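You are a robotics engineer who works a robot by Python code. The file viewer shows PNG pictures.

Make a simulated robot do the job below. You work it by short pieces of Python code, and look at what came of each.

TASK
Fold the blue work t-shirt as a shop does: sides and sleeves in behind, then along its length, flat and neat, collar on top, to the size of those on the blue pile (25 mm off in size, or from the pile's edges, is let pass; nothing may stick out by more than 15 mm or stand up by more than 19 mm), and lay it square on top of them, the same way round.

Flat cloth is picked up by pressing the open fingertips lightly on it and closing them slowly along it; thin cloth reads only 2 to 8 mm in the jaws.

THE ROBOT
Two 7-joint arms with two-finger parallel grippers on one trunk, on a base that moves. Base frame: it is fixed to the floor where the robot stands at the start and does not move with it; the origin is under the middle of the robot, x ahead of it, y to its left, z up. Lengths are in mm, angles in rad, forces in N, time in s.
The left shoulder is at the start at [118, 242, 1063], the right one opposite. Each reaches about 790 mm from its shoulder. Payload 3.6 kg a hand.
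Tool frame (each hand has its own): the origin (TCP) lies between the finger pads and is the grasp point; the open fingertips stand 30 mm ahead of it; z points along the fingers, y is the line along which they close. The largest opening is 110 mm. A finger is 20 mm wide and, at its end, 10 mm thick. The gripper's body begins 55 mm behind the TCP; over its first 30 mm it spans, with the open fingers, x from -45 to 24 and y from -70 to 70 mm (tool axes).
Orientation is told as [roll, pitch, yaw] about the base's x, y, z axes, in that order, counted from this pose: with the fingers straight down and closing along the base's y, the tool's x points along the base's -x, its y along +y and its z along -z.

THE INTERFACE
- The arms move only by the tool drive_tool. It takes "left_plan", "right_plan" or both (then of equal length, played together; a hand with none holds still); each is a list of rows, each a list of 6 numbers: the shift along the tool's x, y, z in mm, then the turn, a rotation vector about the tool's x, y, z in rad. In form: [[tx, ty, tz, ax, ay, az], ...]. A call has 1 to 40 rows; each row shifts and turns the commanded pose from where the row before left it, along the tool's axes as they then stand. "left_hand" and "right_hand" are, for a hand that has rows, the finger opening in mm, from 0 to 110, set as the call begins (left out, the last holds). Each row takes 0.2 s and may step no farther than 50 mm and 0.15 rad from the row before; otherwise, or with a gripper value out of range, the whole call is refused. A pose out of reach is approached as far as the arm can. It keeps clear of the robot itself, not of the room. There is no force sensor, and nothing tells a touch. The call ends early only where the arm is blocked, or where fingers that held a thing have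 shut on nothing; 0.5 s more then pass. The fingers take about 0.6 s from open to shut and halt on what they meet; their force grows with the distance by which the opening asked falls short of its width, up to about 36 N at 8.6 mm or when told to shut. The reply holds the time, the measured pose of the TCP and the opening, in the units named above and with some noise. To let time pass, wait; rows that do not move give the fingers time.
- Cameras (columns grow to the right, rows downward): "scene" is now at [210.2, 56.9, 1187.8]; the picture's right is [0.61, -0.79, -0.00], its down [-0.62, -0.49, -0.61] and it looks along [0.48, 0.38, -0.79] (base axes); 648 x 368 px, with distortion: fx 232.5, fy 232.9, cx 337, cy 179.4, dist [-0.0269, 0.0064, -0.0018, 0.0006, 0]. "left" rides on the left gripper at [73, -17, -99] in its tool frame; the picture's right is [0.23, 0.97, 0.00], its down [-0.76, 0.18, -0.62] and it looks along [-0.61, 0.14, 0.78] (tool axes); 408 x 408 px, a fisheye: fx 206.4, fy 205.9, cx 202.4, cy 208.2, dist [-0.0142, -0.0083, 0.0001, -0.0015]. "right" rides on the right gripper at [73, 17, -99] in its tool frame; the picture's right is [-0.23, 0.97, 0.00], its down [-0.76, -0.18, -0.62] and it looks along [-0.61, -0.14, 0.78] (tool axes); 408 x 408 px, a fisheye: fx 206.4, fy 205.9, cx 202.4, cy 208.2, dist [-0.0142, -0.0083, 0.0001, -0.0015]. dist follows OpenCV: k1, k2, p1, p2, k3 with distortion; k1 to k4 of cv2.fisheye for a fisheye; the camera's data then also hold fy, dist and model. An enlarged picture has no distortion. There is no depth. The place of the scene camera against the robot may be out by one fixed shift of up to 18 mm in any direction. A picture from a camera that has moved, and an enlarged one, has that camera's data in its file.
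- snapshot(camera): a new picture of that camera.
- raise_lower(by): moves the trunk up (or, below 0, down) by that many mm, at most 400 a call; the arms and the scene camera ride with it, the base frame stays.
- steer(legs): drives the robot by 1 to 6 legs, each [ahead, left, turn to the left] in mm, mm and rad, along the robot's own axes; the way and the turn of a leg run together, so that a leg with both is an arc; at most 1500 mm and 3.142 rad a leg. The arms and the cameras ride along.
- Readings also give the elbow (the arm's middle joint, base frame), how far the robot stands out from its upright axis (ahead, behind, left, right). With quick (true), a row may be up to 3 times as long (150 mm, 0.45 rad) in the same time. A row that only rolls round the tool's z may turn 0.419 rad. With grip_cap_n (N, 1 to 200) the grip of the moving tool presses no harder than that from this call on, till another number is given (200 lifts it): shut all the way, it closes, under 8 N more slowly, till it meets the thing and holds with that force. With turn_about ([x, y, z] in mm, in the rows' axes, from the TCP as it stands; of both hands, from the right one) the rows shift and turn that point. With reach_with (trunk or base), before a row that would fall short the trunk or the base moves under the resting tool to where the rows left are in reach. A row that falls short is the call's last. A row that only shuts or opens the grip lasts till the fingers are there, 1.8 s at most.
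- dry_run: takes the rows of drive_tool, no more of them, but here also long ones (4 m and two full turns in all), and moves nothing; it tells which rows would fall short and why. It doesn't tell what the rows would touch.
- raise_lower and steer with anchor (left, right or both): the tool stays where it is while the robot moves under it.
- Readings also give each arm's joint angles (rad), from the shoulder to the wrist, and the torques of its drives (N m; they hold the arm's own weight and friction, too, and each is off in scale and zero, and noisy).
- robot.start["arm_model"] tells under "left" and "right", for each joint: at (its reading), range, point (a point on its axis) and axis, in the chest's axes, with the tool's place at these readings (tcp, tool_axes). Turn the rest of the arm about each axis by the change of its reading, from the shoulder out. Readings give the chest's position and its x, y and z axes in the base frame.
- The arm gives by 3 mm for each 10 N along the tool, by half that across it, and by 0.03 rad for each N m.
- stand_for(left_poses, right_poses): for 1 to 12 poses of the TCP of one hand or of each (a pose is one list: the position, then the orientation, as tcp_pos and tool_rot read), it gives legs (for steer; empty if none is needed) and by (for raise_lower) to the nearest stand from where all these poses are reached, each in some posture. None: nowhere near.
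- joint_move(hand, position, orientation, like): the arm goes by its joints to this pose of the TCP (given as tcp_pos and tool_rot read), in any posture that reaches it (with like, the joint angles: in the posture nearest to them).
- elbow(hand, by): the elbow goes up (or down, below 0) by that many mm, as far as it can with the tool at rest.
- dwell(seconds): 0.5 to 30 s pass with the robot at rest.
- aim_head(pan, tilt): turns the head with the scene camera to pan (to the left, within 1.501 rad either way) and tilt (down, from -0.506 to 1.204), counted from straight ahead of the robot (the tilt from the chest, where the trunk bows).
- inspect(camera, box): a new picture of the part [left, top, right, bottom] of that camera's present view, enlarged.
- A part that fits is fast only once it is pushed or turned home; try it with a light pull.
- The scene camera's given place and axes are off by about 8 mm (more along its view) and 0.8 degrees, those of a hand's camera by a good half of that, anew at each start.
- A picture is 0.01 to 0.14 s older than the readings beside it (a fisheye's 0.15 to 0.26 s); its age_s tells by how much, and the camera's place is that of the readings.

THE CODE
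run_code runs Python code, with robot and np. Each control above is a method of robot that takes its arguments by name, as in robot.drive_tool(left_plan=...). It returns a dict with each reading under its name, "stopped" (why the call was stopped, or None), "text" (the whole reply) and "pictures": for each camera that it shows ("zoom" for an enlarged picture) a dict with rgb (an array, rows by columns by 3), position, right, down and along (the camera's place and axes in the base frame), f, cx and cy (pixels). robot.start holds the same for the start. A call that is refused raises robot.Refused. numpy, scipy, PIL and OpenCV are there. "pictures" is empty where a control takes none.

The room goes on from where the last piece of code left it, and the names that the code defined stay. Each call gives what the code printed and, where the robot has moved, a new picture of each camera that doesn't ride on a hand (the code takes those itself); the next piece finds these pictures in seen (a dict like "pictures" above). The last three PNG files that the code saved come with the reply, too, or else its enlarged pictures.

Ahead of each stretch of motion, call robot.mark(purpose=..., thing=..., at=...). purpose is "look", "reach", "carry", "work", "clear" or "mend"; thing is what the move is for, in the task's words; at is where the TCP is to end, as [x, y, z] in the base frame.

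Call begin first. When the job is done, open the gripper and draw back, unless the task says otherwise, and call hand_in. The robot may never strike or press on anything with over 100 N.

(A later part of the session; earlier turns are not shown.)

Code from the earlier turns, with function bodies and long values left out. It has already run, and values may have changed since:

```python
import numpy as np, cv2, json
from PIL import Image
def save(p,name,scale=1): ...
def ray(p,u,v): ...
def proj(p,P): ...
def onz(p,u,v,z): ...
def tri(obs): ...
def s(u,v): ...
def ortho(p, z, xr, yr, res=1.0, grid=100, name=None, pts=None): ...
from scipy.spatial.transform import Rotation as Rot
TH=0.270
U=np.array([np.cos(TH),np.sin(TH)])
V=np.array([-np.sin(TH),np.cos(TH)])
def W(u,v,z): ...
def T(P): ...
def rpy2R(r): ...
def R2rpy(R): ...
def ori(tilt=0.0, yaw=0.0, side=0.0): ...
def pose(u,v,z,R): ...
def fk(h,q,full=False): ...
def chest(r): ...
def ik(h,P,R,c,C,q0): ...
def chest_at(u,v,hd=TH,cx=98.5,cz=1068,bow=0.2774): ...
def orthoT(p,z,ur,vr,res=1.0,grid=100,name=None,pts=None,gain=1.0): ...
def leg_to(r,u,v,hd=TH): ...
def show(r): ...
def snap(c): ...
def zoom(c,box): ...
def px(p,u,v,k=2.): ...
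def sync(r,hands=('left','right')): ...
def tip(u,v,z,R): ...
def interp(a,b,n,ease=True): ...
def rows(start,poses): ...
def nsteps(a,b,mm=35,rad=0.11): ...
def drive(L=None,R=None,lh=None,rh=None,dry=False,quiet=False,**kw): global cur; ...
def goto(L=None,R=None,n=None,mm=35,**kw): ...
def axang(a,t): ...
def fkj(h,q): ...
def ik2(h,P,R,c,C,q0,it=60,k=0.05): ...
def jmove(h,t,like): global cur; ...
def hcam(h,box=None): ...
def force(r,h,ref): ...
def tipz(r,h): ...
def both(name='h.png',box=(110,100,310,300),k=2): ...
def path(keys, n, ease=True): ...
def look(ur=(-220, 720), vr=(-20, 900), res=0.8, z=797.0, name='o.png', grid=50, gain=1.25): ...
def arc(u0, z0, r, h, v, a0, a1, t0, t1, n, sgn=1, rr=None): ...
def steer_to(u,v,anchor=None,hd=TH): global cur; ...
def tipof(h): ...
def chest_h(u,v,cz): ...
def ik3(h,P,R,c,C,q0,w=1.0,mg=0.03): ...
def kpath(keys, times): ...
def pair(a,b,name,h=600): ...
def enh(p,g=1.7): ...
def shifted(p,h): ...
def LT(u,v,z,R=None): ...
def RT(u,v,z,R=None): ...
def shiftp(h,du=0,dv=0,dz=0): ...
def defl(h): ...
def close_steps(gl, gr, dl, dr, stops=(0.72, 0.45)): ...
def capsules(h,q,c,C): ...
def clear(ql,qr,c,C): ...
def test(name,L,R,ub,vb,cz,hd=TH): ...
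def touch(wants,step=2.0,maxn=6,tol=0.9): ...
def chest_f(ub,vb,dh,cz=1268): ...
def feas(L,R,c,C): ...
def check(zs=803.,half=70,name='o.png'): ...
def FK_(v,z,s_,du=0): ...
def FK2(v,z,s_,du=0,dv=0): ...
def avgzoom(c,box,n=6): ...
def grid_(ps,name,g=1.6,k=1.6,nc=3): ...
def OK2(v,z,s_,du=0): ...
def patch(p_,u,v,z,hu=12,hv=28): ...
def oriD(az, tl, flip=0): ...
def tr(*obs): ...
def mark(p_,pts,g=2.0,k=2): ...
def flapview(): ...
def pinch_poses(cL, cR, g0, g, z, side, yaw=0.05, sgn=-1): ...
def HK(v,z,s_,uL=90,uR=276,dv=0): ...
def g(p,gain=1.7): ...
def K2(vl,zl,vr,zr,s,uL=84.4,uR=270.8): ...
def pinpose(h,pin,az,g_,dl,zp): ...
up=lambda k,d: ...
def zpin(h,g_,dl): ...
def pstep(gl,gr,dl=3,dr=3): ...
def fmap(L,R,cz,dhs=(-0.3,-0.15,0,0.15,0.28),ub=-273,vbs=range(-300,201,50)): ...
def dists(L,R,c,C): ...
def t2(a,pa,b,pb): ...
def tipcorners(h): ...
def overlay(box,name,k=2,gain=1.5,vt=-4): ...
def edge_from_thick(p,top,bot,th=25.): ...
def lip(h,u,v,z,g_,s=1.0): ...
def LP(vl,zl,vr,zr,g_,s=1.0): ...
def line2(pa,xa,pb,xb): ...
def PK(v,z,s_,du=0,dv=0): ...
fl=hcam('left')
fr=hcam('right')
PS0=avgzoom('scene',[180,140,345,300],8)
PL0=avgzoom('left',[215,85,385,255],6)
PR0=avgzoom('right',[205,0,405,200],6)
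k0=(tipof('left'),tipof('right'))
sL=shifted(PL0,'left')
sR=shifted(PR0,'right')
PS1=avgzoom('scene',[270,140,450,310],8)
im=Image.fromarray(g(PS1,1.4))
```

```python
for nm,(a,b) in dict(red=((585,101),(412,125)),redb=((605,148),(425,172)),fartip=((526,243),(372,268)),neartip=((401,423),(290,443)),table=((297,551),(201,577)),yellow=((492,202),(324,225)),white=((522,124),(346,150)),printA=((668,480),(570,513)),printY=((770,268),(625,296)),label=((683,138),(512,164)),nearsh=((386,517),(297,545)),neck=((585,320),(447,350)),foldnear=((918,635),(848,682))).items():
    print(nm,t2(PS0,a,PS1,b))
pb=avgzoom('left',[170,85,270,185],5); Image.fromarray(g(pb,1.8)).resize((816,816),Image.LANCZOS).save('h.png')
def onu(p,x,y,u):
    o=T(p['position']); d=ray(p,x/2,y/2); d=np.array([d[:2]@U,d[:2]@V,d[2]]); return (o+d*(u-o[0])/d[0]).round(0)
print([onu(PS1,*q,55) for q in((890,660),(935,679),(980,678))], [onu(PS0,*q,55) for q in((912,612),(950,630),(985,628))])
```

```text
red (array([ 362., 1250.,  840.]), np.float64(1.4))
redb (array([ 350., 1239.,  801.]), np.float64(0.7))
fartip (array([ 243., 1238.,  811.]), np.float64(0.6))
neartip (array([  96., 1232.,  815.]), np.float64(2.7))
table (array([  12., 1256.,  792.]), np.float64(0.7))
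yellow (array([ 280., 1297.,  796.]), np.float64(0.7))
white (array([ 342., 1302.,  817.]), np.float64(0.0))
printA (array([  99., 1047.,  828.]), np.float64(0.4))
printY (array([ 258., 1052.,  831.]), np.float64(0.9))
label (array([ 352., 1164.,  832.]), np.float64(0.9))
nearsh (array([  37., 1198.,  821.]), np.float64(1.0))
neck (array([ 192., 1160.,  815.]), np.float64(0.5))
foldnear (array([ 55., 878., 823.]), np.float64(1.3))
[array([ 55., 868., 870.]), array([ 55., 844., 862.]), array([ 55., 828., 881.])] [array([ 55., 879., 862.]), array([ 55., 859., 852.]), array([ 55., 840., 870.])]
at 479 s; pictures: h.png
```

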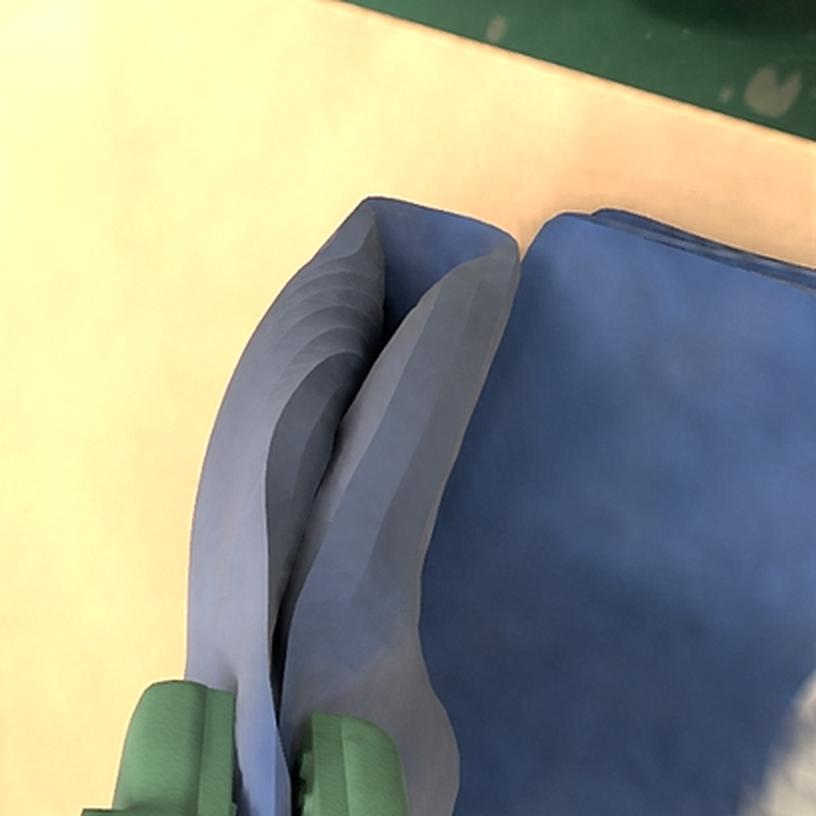

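```python
def PK(v,z,s_,du=0,dv=0,yaw=0.):
    Rz=Rot.from_euler('z',yaw).as_matrix()
    return LT(66.5+du,v-1+dv,z+0.5,Rz@ori(0,0,s_)),RT(293.3+du,v+1-dv,z-0.5,Rz@ori(0,0,s_))
k0=(tipof('left'),tipof('right'))
ks=[k0,PK(879,1141,-0.2,4,-3.4,0.03),PK(888,1114,-0.25,4,-3.4,0.03),PK(918,1088,-0.3,3,-3.4,0.03),PK(965,1047,-0.42,2,-3.4,0.03),PK(1010,1005,-0.5,1,-3.4,0.03)]
ts=[0,4,8,11,15,19]
L=kpath([k[0] for k in ks],ts); R=kpath([k[1] for k in ks],ts)
a=drive(L,R,dry=True)
if 'every row is in reach' in a['text']:
    L1=kpath([k[0] for k in ks[:4]],ts[:4]); R1=kpath([k[1] for k in ks[:4]],ts[:4])
    drive(L1,R1)
    Z=look(ur=(-20,480),vr=(780,1300),res=0.6,z=830.,name='o.png',grid=50)
    pb=avgzoom('left',[170,70,290,190],4); pc=avgzoom('right',[170,20,330,180],4); pair(g(pb,1.8),g(pc,1.6),'h.png',816)
```

```text
every row is in reach
t 482.7 stop None base [-273.5  949.9] 0.286 chest [-248.1  959.6 1282.7] bow 0.076
  left tcp [  57.4  927.1 1119.6] tip [  57.5  918.3 1090.9] rot [-0.297  0.004  0.029] gap 6.9 q [ 2.02 -0.   -1.84  1.83  2.22 -1.09  1.74] tq [9.53, 2.01, 9.01, -2.62, 0.07, 0.38, -0.01]
  right tcp [ 274.2  926.4 1114.6] tip [ 274.6  917.6 1085.9] rot [-0.3   -0.005  0.028] gap 6.7 q [ 1.66  0.42 -1.55  1.38  2.38 -2.41  2.11] tq [19.9, 0.93, 5.56, 0.52, -0.27, -0.19, 0.06]
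at 486 s; pictures: scene, o.png, h.png
```

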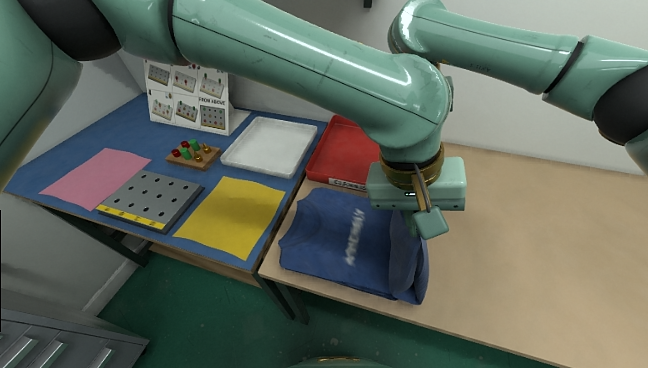

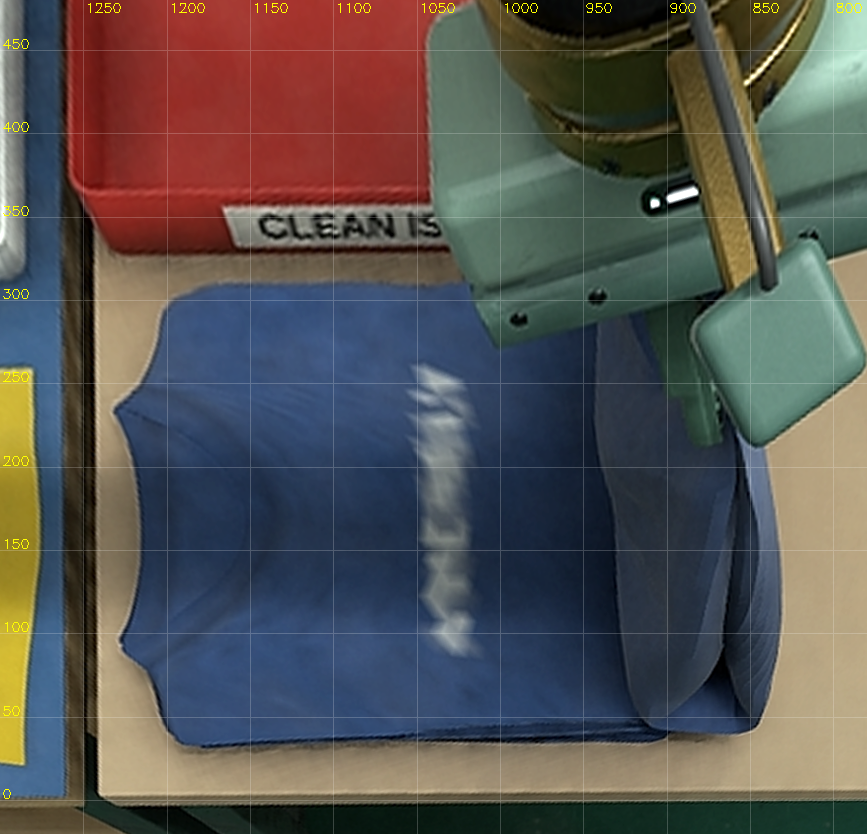

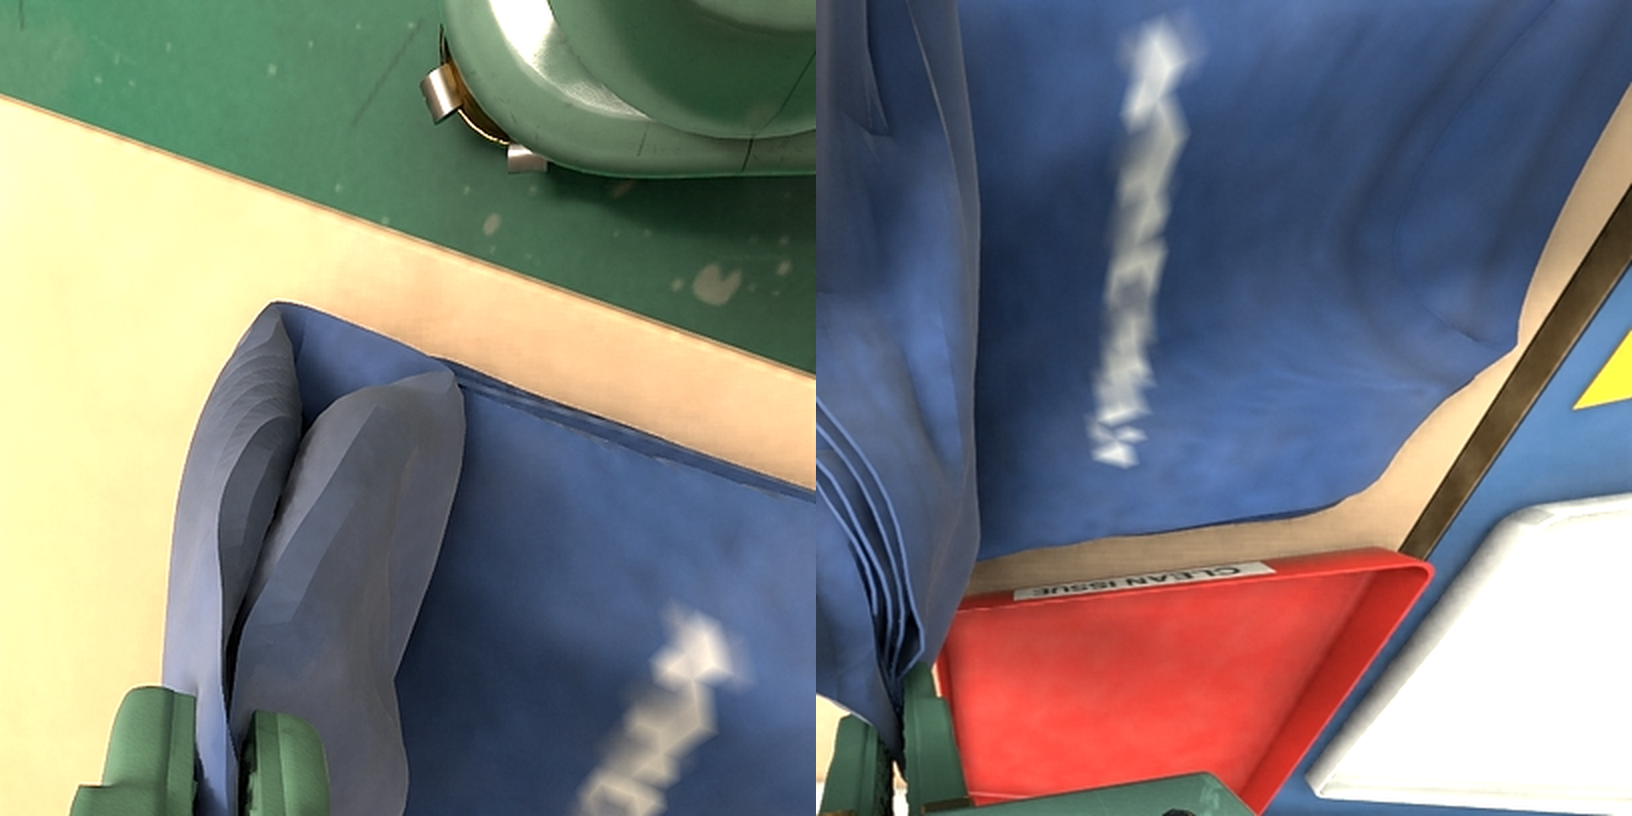

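```python
k0=(tipof('left'),tipof('right'))
ks=[k0,PK(965,1056,-0.4,3,-3.4,0.03),PK(1008,1017,-0.48,2,-3.4,0.03)]
ts=[0,4,8]
L=kpath([k[0] for k in ks],ts); R=kpath([k[1] for k in ks],ts)
a=drive(L,R,dry=True)
if 'every row is in reach' in a['text']:
    drive(L,R)
    Z=look(ur=(-20,480),vr=(780,1300),res=0.6,z=835.,name='o.png',grid=50)
    pb=avgzoom('left',[130,60,290,220],4); pc=avgzoom('right',[130,20,330,220],4); pair(g(pb,1.8),g(pc,1.6),'h.png',816)
    k0=(tipof('left'),tipof('right'))
    for cz in(1282,1220): print(cz,[vb for vb in range(940,1260,10) if feas(*k0,*chest_f(-275,vb,0.285,cz))])
```

```text
every row is in reach
t 489.1 stop None base [-273.5  949.9] 0.286 chest [-248.4  959.9 1284.2] bow 0.075
  left tcp [  55.8 1023.  1047.1] tip [  56.3 1009.2 1020.5] rot [-0.478 -0.004  0.029] gap 6.9 q [ 1.78  0.38 -1.94  2.03  1.91 -0.88  1.53] tq [10.16, -0.31, 9.36, -0.7, 0.16, 0.41, -0.06]
  right tcp [ 272.9 1021.7 1042. ] tip [ 273.4 1007.9 1015.4] rot [-0.48  -0.003  0.03 ] gap 6.7 q [ 1.52 -0.05 -1.6   0.79  2.2  -2.43  2.  ] tq [21.13, -0.21, 3.62, 1.18, -0.4, -0.27, 0.08]
1282 [940, 950, 960, 970, 980, 990, 1000, 1010, 1020, 1030, 1040, 1050, 1060, 1070, 1080, 1090, 1100, 1110, 1120, 1130, 1140, 1150, 1160, 1170, 1180]
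1220 [940, 950, 960, 970, 980, 990, 1000, 1010, 1020, 1030, 1040, 1050, 1060, 1070, 1080, 1090, 1100, 1110, 1120, 1130, 1140, 1150, 1160, 1170]
at 489 s; pictures: scene, o.png, h.png
```

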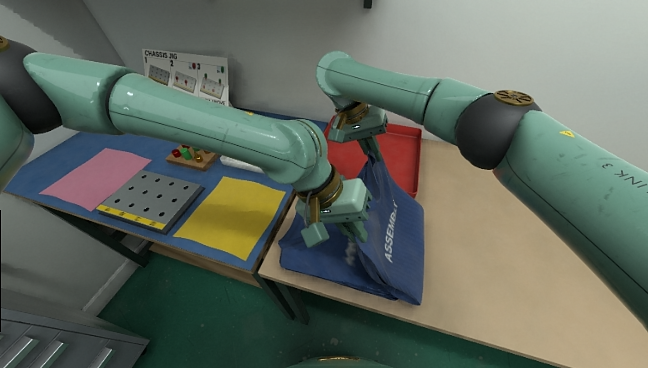

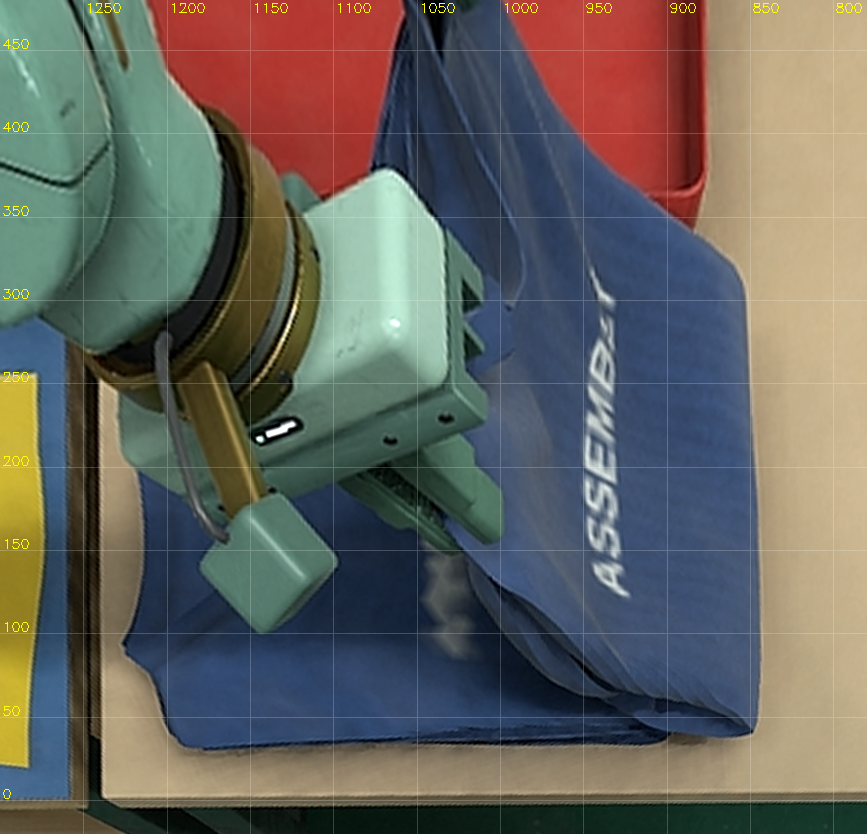

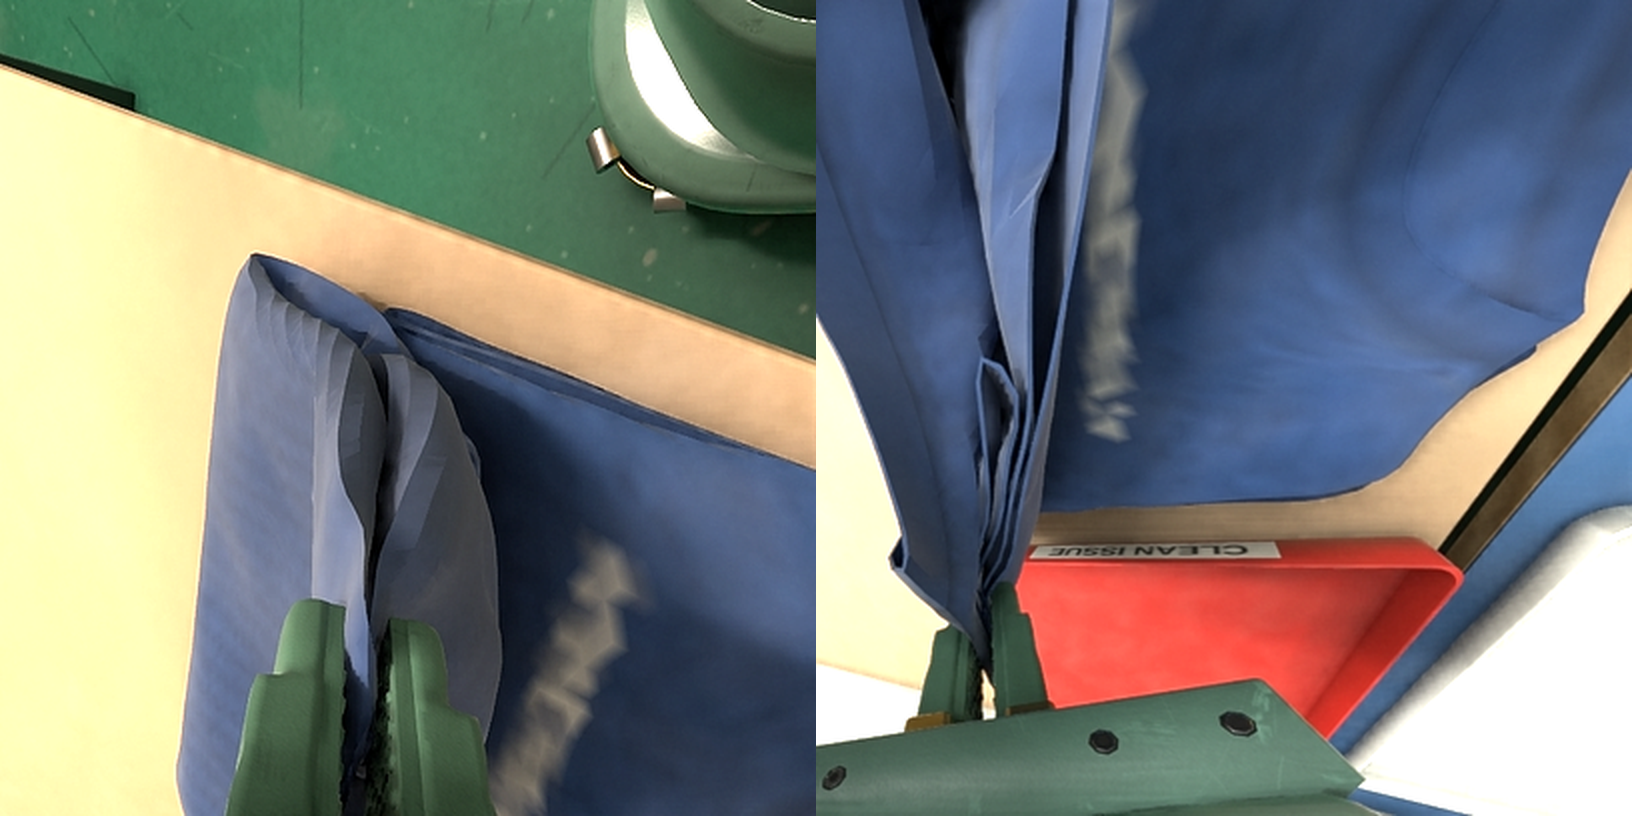

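```python
poses=dict(now=k0,C=PK(1080,975,-0.6,0,-3.4,0.03),D=PK(1181,846,-0.85,-3,-3.4,0.03),D2=PK(1181,846,-0.75,-3,-3.4,0.03),E=PK(1225,880,-0.75,-3,-3.4,0.03),F=PK(1235,930,-0.5,-3,-3.4,0.03))
for dh in(0.285,0.4):
  for cz in(1284,1215,1180):
    print('dh',dh,'cz',cz,{nm:(lambda o:(min(o),max(o)) if o else None)([vb for vb in range(1050,1330,10) if feas(*p_,*chest_f(-275,vb,dh,cz))]) for nm,p_ in poses.items()})
```

```text
dh 0.285 cz 1284 {'now': (1050, 1180), 'C': (1050, 1280), 'D': (1290, 1320), 'D2': (1260, 1320), 'E': (1270, 1320), 'F': (1190, 1320)}
dh 0.285 cz 1215 {'now': (1050, 1170), 'C': (1050, 1270), 'D': (1200, 1320), 'D2': (1180, 1320), 'E': (1200, 1320), 'F': (1140, 1320)}
dh 0.285 cz 1180 {'now': (1050, 1170), 'C': (1050, 1270), 'D': (1170, 1320), 'D2': (1150, 1320), 'E': (1180, 1320), 'F': (1120, 1320)}
dh 0.4 cz 1284 {'now': (1050, 1140), 'C': (1050, 1240), 'D': (1240, 1320), 'D2': (1210, 1320), 'E': (1230, 1320), 'F': (1150, 1320)}
dh 0.4 cz 1215 {'now': (1050, 1140), 'C': (1050, 1230), 'D': (1160, 1320), 'D2': (1140, 1320), 'E': (1160, 1320), 'F': (1110, 1320)}
dh 0.4 cz 1180 {'now': (1050, 1130), 'C': (1050, 1230), 'D': (1130, 1320), 'D2': (1110, 1320), 'E': (1140, 1320), 'F': (1090, 1320)}
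at 489 s; pictures: none, as the robot has not moved
```

```python
steer_to(-275,1172,anchor='both',hd=TH+0.285)
cur=robot.raise_lower(by=-108,anchor='both'); sync(cur); show(cur)
if cur['stopped']: print(cur['text'])
Z=look(ur=(-20,480),vr=(780,1300),res=0.6,z=835.,name='o.png',grid=50)
pb=avgzoom('left',[130,60,290,220],4); pc=avgzoom('right',[130,20,330,220],4); pair(g(pb,1.8),g(pc,1.6),'h.png',816)
```

```text
t 494.1 stop None base [-276.9 1172. ] 0.283 chest [-249.2 1178.9 1282.8] bow 0.075
  left tcp [  56.3 1019.2 1047.2] tip [  56.7 1005.3 1020.6] rot [-0.481 -0.003  0.027] gap 6.9 q [ 1.74 -0.31 -1.86  1.54  1.92 -0.9   1.79] tq [8.87, 0.51, 9.51, -1.0, 0.0, 0.53, 0.0]
  right tcp [ 273.  1018.1 1042. ] tip [ 273.4 1004.3 1015.4] rot [-0.478  0.002  0.027] gap 6.7 q [ 1.5   0.69 -1.58  1.57  2.2  -2.45  2.06] tq [17.72, 0.87, 5.56, 1.0, -0.47, -0.2, 0.07]
t 496.7 stop None base [-276.9 1172. ] 0.283 chest [-221.1 1187.4 1176. ] bow 0.158
  left tcp [  55.9 1019.8 1047.7] tip [  56.5 1005.9 1021.1] rot [-0.483 -0.005  0.029] gap 6.9 q [ 2.04 -0.28 -1.65  1.63  2.12 -1.06  1.92] tq [7.85, 3.0, 9.19, -2.46, -0.06, 0.58, -0.05]
  right tcp [ 272.7 1018.  1042.7] tip [ 273.  1004.2 1016.1] rot [-0.478  0.002  0.023] gap 6.7 q [ 1.95  0.76 -1.75  1.74  2.61 -2.59  2.24] tq [16.27, -1.81, 5.59, -0.59, -0.42, -0.17, 0.06]
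at 497 s; pictures: scene, o.png, h.png
```

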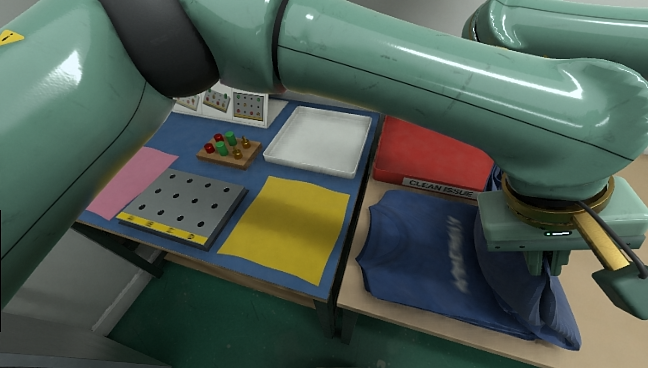

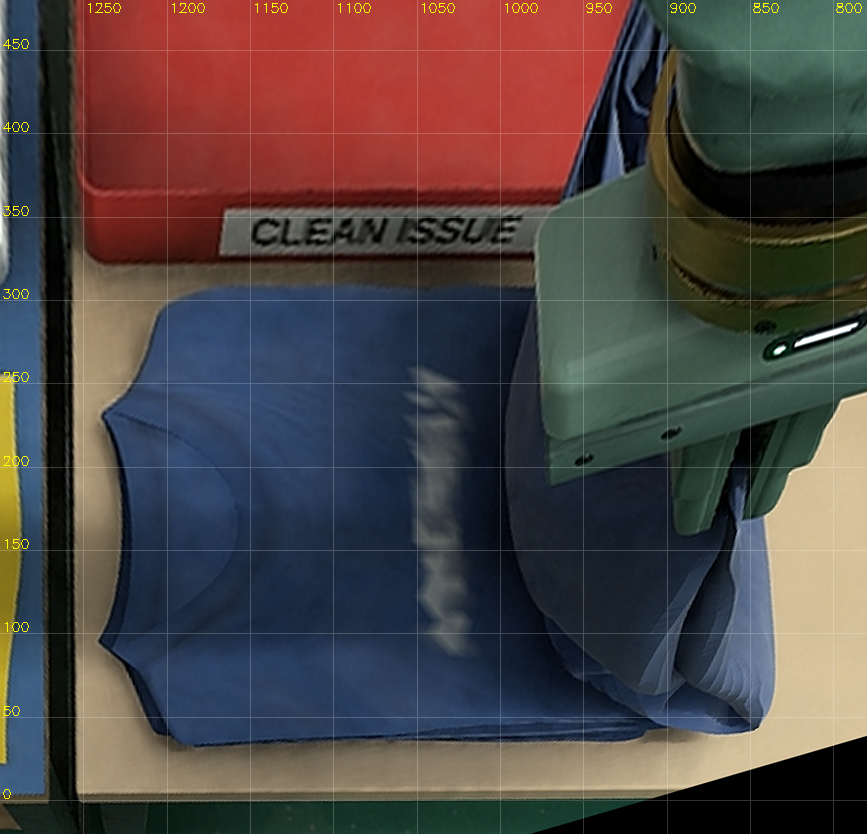

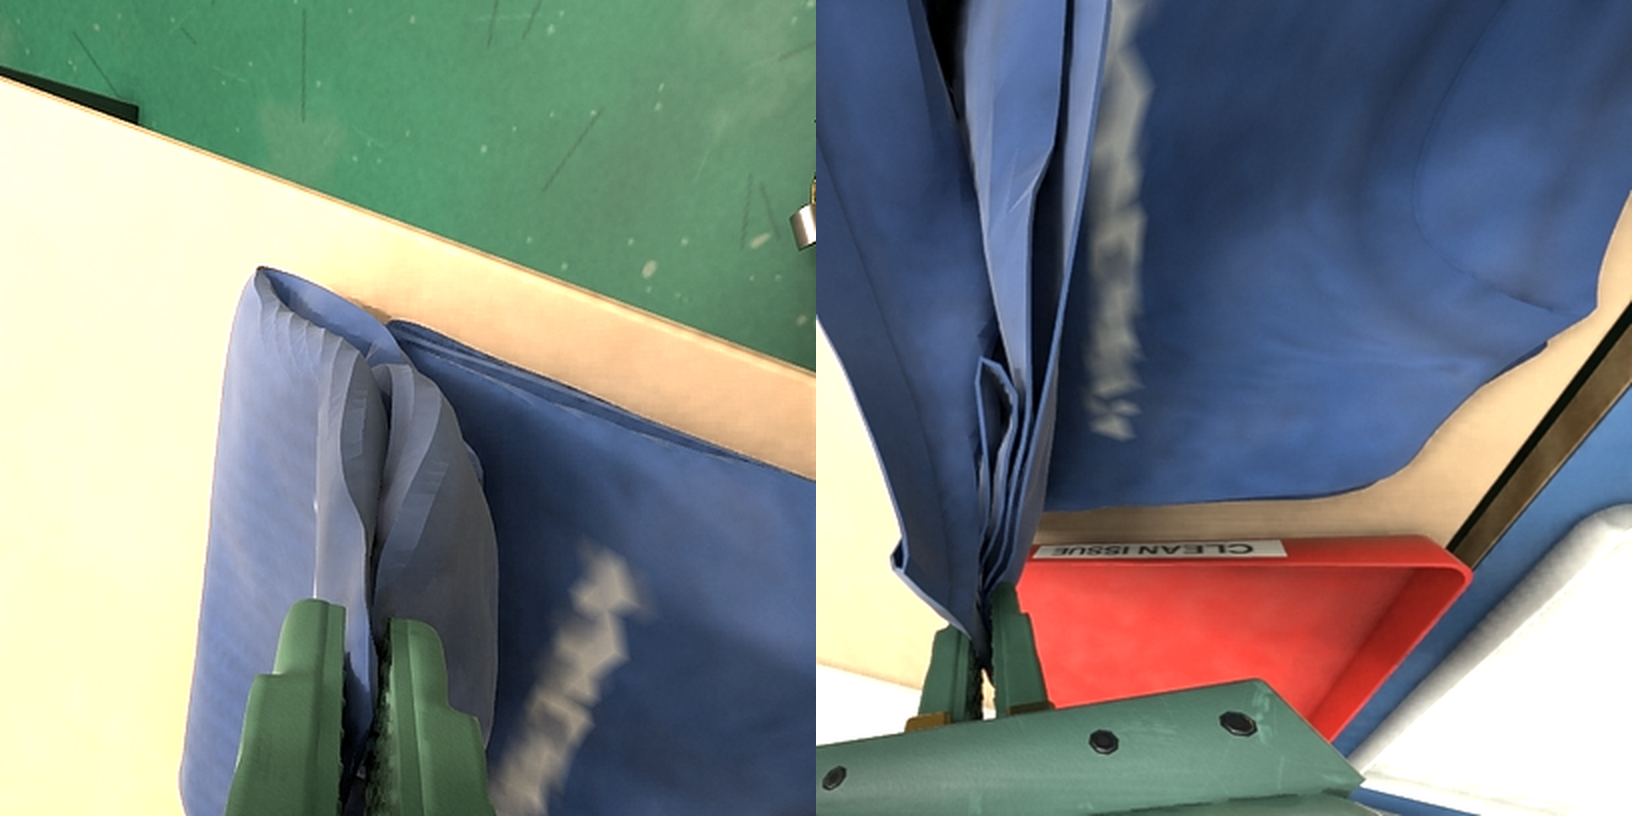

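```python
cur=robot.aim_head(pan=-0.55,tilt=0.85)
k0=(tipof('left'),tipof('right'))
ks=[k0,PK(1080,968,-0.62,1,-3.4,0.03),PK(1135,905,-0.74,-1,-3.4,0.03),PK(1163,868,-0.8,-2,-3.4,0.03)]
ts=[0,6,11,15]
L=kpath([k[0] for k in ks],ts); R=kpath([k[1] for k in ks],ts)
e=PK(1183,846,-0.82,-3,-3.4,0.03); e2=PK(1228,880,-0.75,-3,-3.4,0.03)
a=drive(L+[tip(*e[0])]+interp(tip(*e[0]),tip(*e2[0]),2),R+[tip(*e[1])]+interp(tip(*e[1]),tip(*e2[1]),2),dry=True)
if 'every row is in reach' in a['text']:
    drive(L,R)
    Z=look(ur=(-20,480),vr=(780,1300),res=0.6,z=842.,name='o.png',grid=50)
    pb=avgzoom('left',[100,60,290,250],4); pc=avgzoom('right',[100,40,320,260],4); pair(g(pb,1.8),g(pc,1.6),'h.png',816)
```

```text
every row is in reach
t 502.1 stop None base [-276.9 1172. ] 0.283 chest [-220.5 1187.6 1175.5] bow 0.159
  left tcp [  52.9 1185.9  891.9] tip [  53.3 1164.5  871. ] rot [-0.798  0.005  0.023] gap 6.9 q [ 1.55  0.37 -1.89  2.03  1.54 -0.6   1.52] tq [9.24, -1.49, 8.76, 1.6, 0.08, 0.55, 0.01]
  right tcp [ 268.  1184.4  885.9] tip [ 269.  1162.9  865. ] rot [-0.801 -0.002  0.041] gap 6.7 q [ 1.65 -0.02 -2.05  0.98  2.44 -2.42  2.16] tq [20.46, 0.07, 4.01, -0.63, -0.42, -0.25, 0.08]
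at 503 s; pictures: scene, o.png, h.png
```

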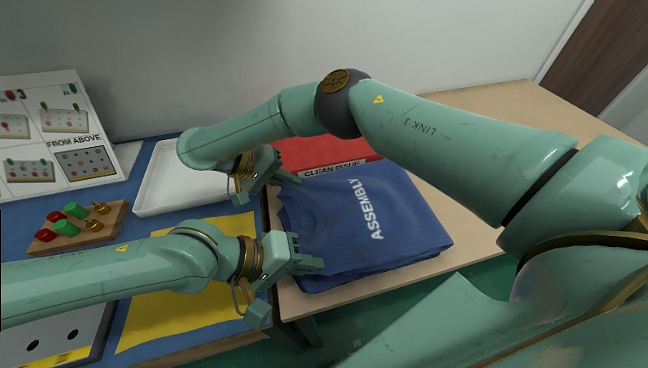

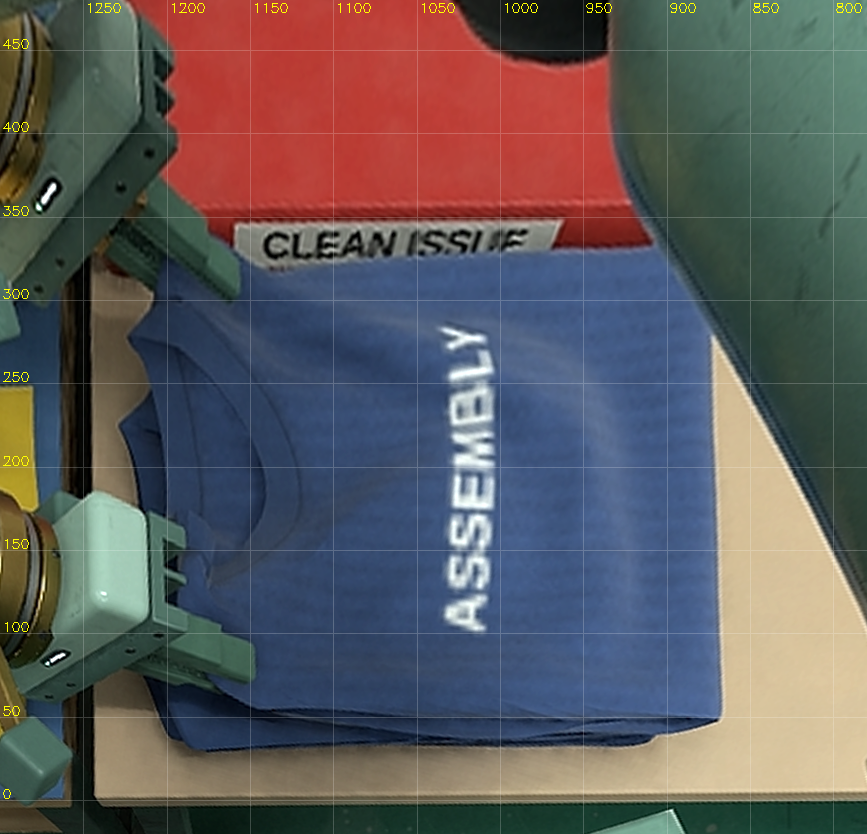

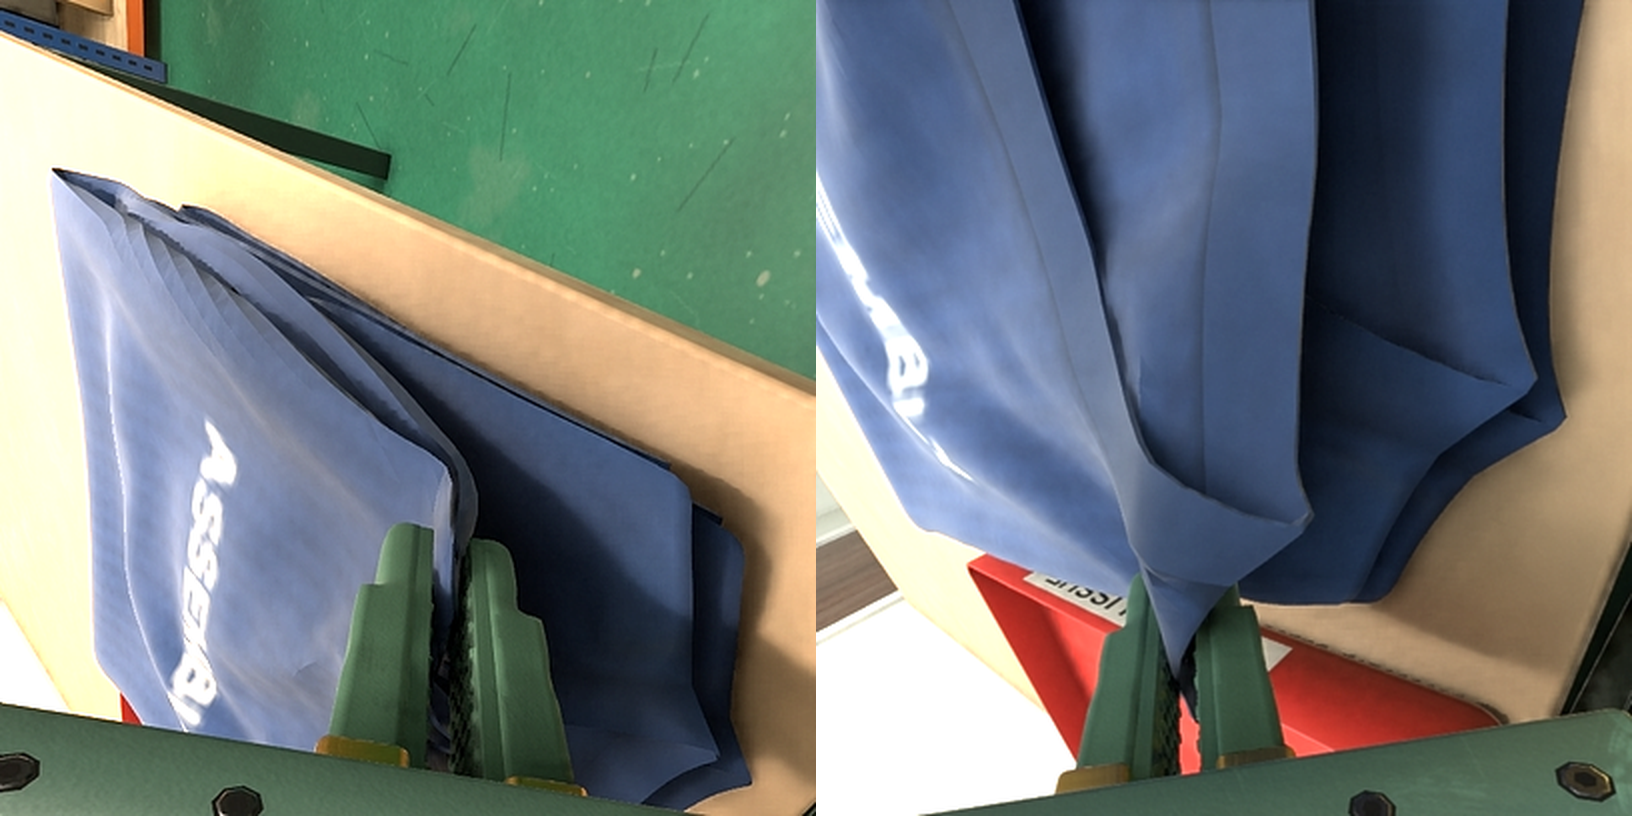

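```python
k0=(tipof('left'),tipof('right'))
e=PK(1174,846,-0.82,-3,-3.0,0.03)
L=kpath([k0[0],e[0]],[0,4]); R=kpath([k0[1],e[1]],[0,4])
ks=[e,PK(1178,848,-0.8,-3,-3,0.03),PK(1205,848,-0.7,-3,-3,0.03),PK(1232,850,-0.58,-3,-3,0.03),PK(1242,900,-0.4,-3,-3,0.03)]; ts=[0,2,5,8,12]
L2=kpath([k[0] for k in ks],ts); R2=kpath([k[1] for k in ks],ts)
a=drive(L+L2,R+R2,dry=True)
drive(L,R)
print(defl('left'),defl('right'))
Z=look(ur=(-20,400),vr=(820,1300),res=0.5,z=840.,name='o.png',grid=50)
pb=avgzoom('left',[100,60,290,250],4); pc=avgzoom('right',[100,40,320,260],4); pair(g(pb,1.8),g(pc,1.6),'h.png',816)
```

```text
every row is in reach
t 503.8 stop None base [-276.9 1171.9] 0.283 chest [-221.5 1187.3 1175.7] bow 0.158
  left tcp [  51.3 1196.4  870.3] tip [  51.9 1174.5  849.7] rot [-0.815  0.002  0.03 ] gap 7.0 q [ 1.49  0.41 -1.91  2.01  1.52 -0.56  1.44] tq [8.76, 0.19, 7.78, 1.77, 0.14, 0.35, -0.05]
  right tcp [ 267.  1194.6  865.8] tip [ 268.  1172.4  845.6] rot [-0.834 -0.004  0.041] gap 7.4 q [ 1.58 -0.11 -2.06  0.82  2.4  -2.43  2.11] tq [15.22, -2.98, 3.48, 0.03, 0.48, 0.88, 0.11]
0.8333637813715313 1.8333637813715313
at 504 s; pictures: scene, o.png, h.png
```

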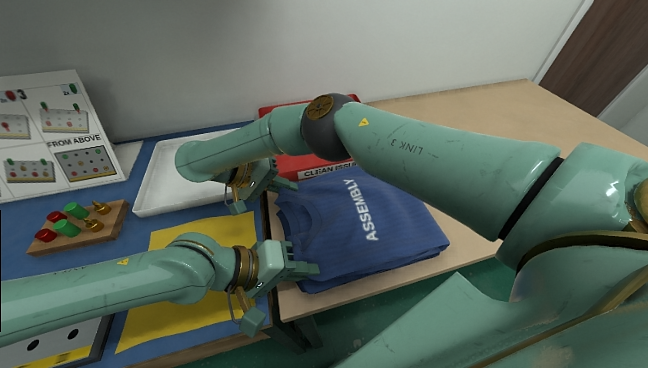

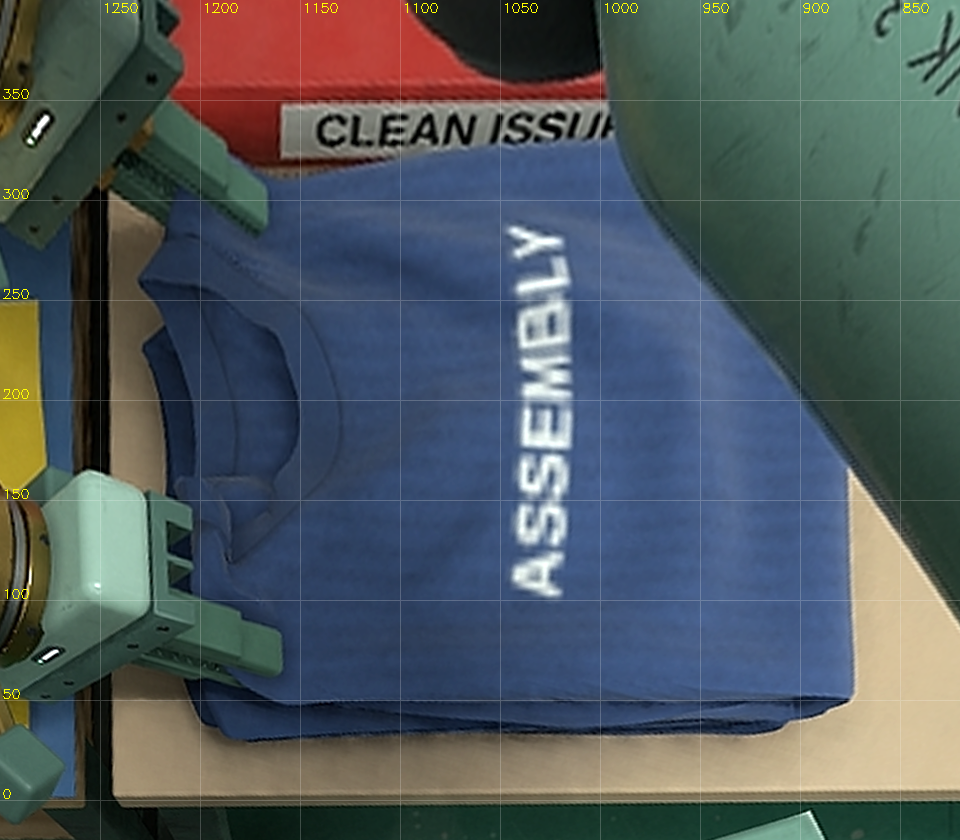

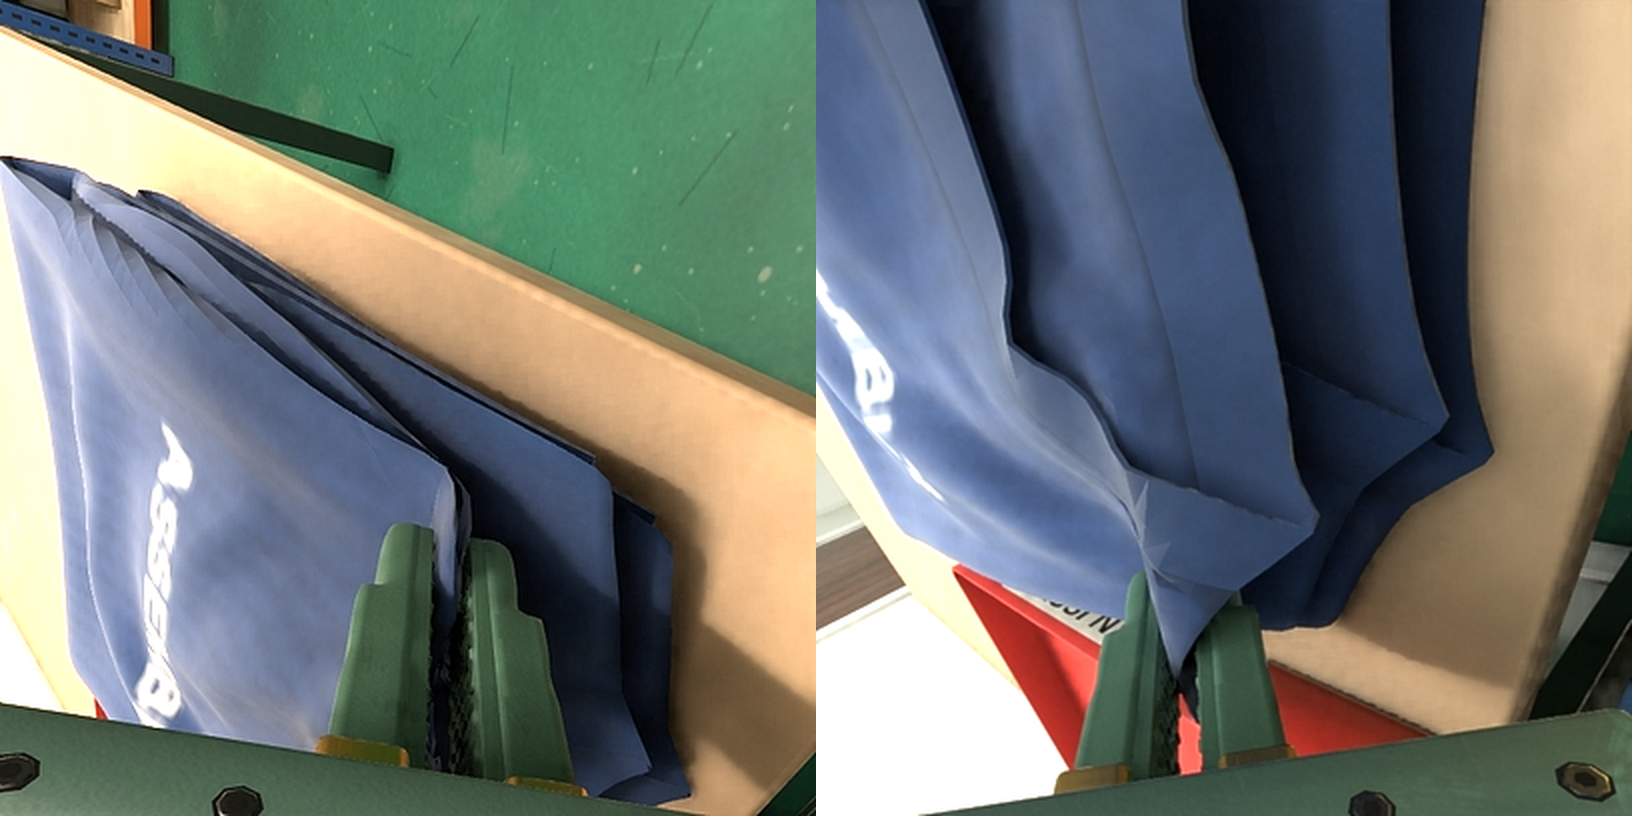

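```python
def PK2(v,z,s_,du=-3,dz=1.2):
    a,b=PK(v,z,s_,du,-3,0.03); return up(a,-dz),up(b,dz)
k0=(tipof('left'),tipof('right')); e=PK2(1174,853,-0.82)
drive([tip(*e[0])],[tip(*e[1])],quiet=True)
ks=[e,PK2(1176,853.5,-0.8),PK2(1203,852,-0.72),PK2(1234,852,-0.58),PK2(1244,905,-0.4)]; ts=[0,2,6,10,14]
L2=kpath([k[0] for k in ks],ts); R2=kpath([k[1] for k in ks],ts)
robot.mark(purpose='clear',thing='folded blue work t-shirt on the blue pile',at=[float(x) for x in L2[-1][0]])
drive(L2,R2,lh=20,rh=20)
Z=look(ur=(-20,400),vr=(820,1300),res=0.5,z=842.,name='o.png',grid=50)
pb=avgzoom('left',[80,70,270,260],4); pc=avgzoom('right',[70,30,300,260],4); pair(g(pb,1.7),g(pc,1.6),'h.png',816)
```

```text
t 508.2 stop None base [-276.9 1172. ] 0.283 chest [-220.7 1188.  1175.3] bow 0.159
  left tcp [  51.8 1257.3  935.2] tip [  52.2 1245.7  907.5] rot [-0.398  0.     0.028] gap 19.8 q [ 1.9   0.38 -1.96  2.15  1.82 -0.95  1.72] tq [9.04, -0.71, 8.34, -0.69, 0.08, 0.37, -0.07]
  right tcp [ 266.5 1255.7  930.8] tip [ 266.8 1244.   903.2] rot [-0.401  0.002  0.034] gap 19.8 q [ 1.72  0.03 -1.81  1.06  2.32 -2.17  2.02] tq [19.53, -0.23, 4.39, -0.67, -0.07, -0.22, 0.09]
at 508 s; pictures: scene, o.png, h.png
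```

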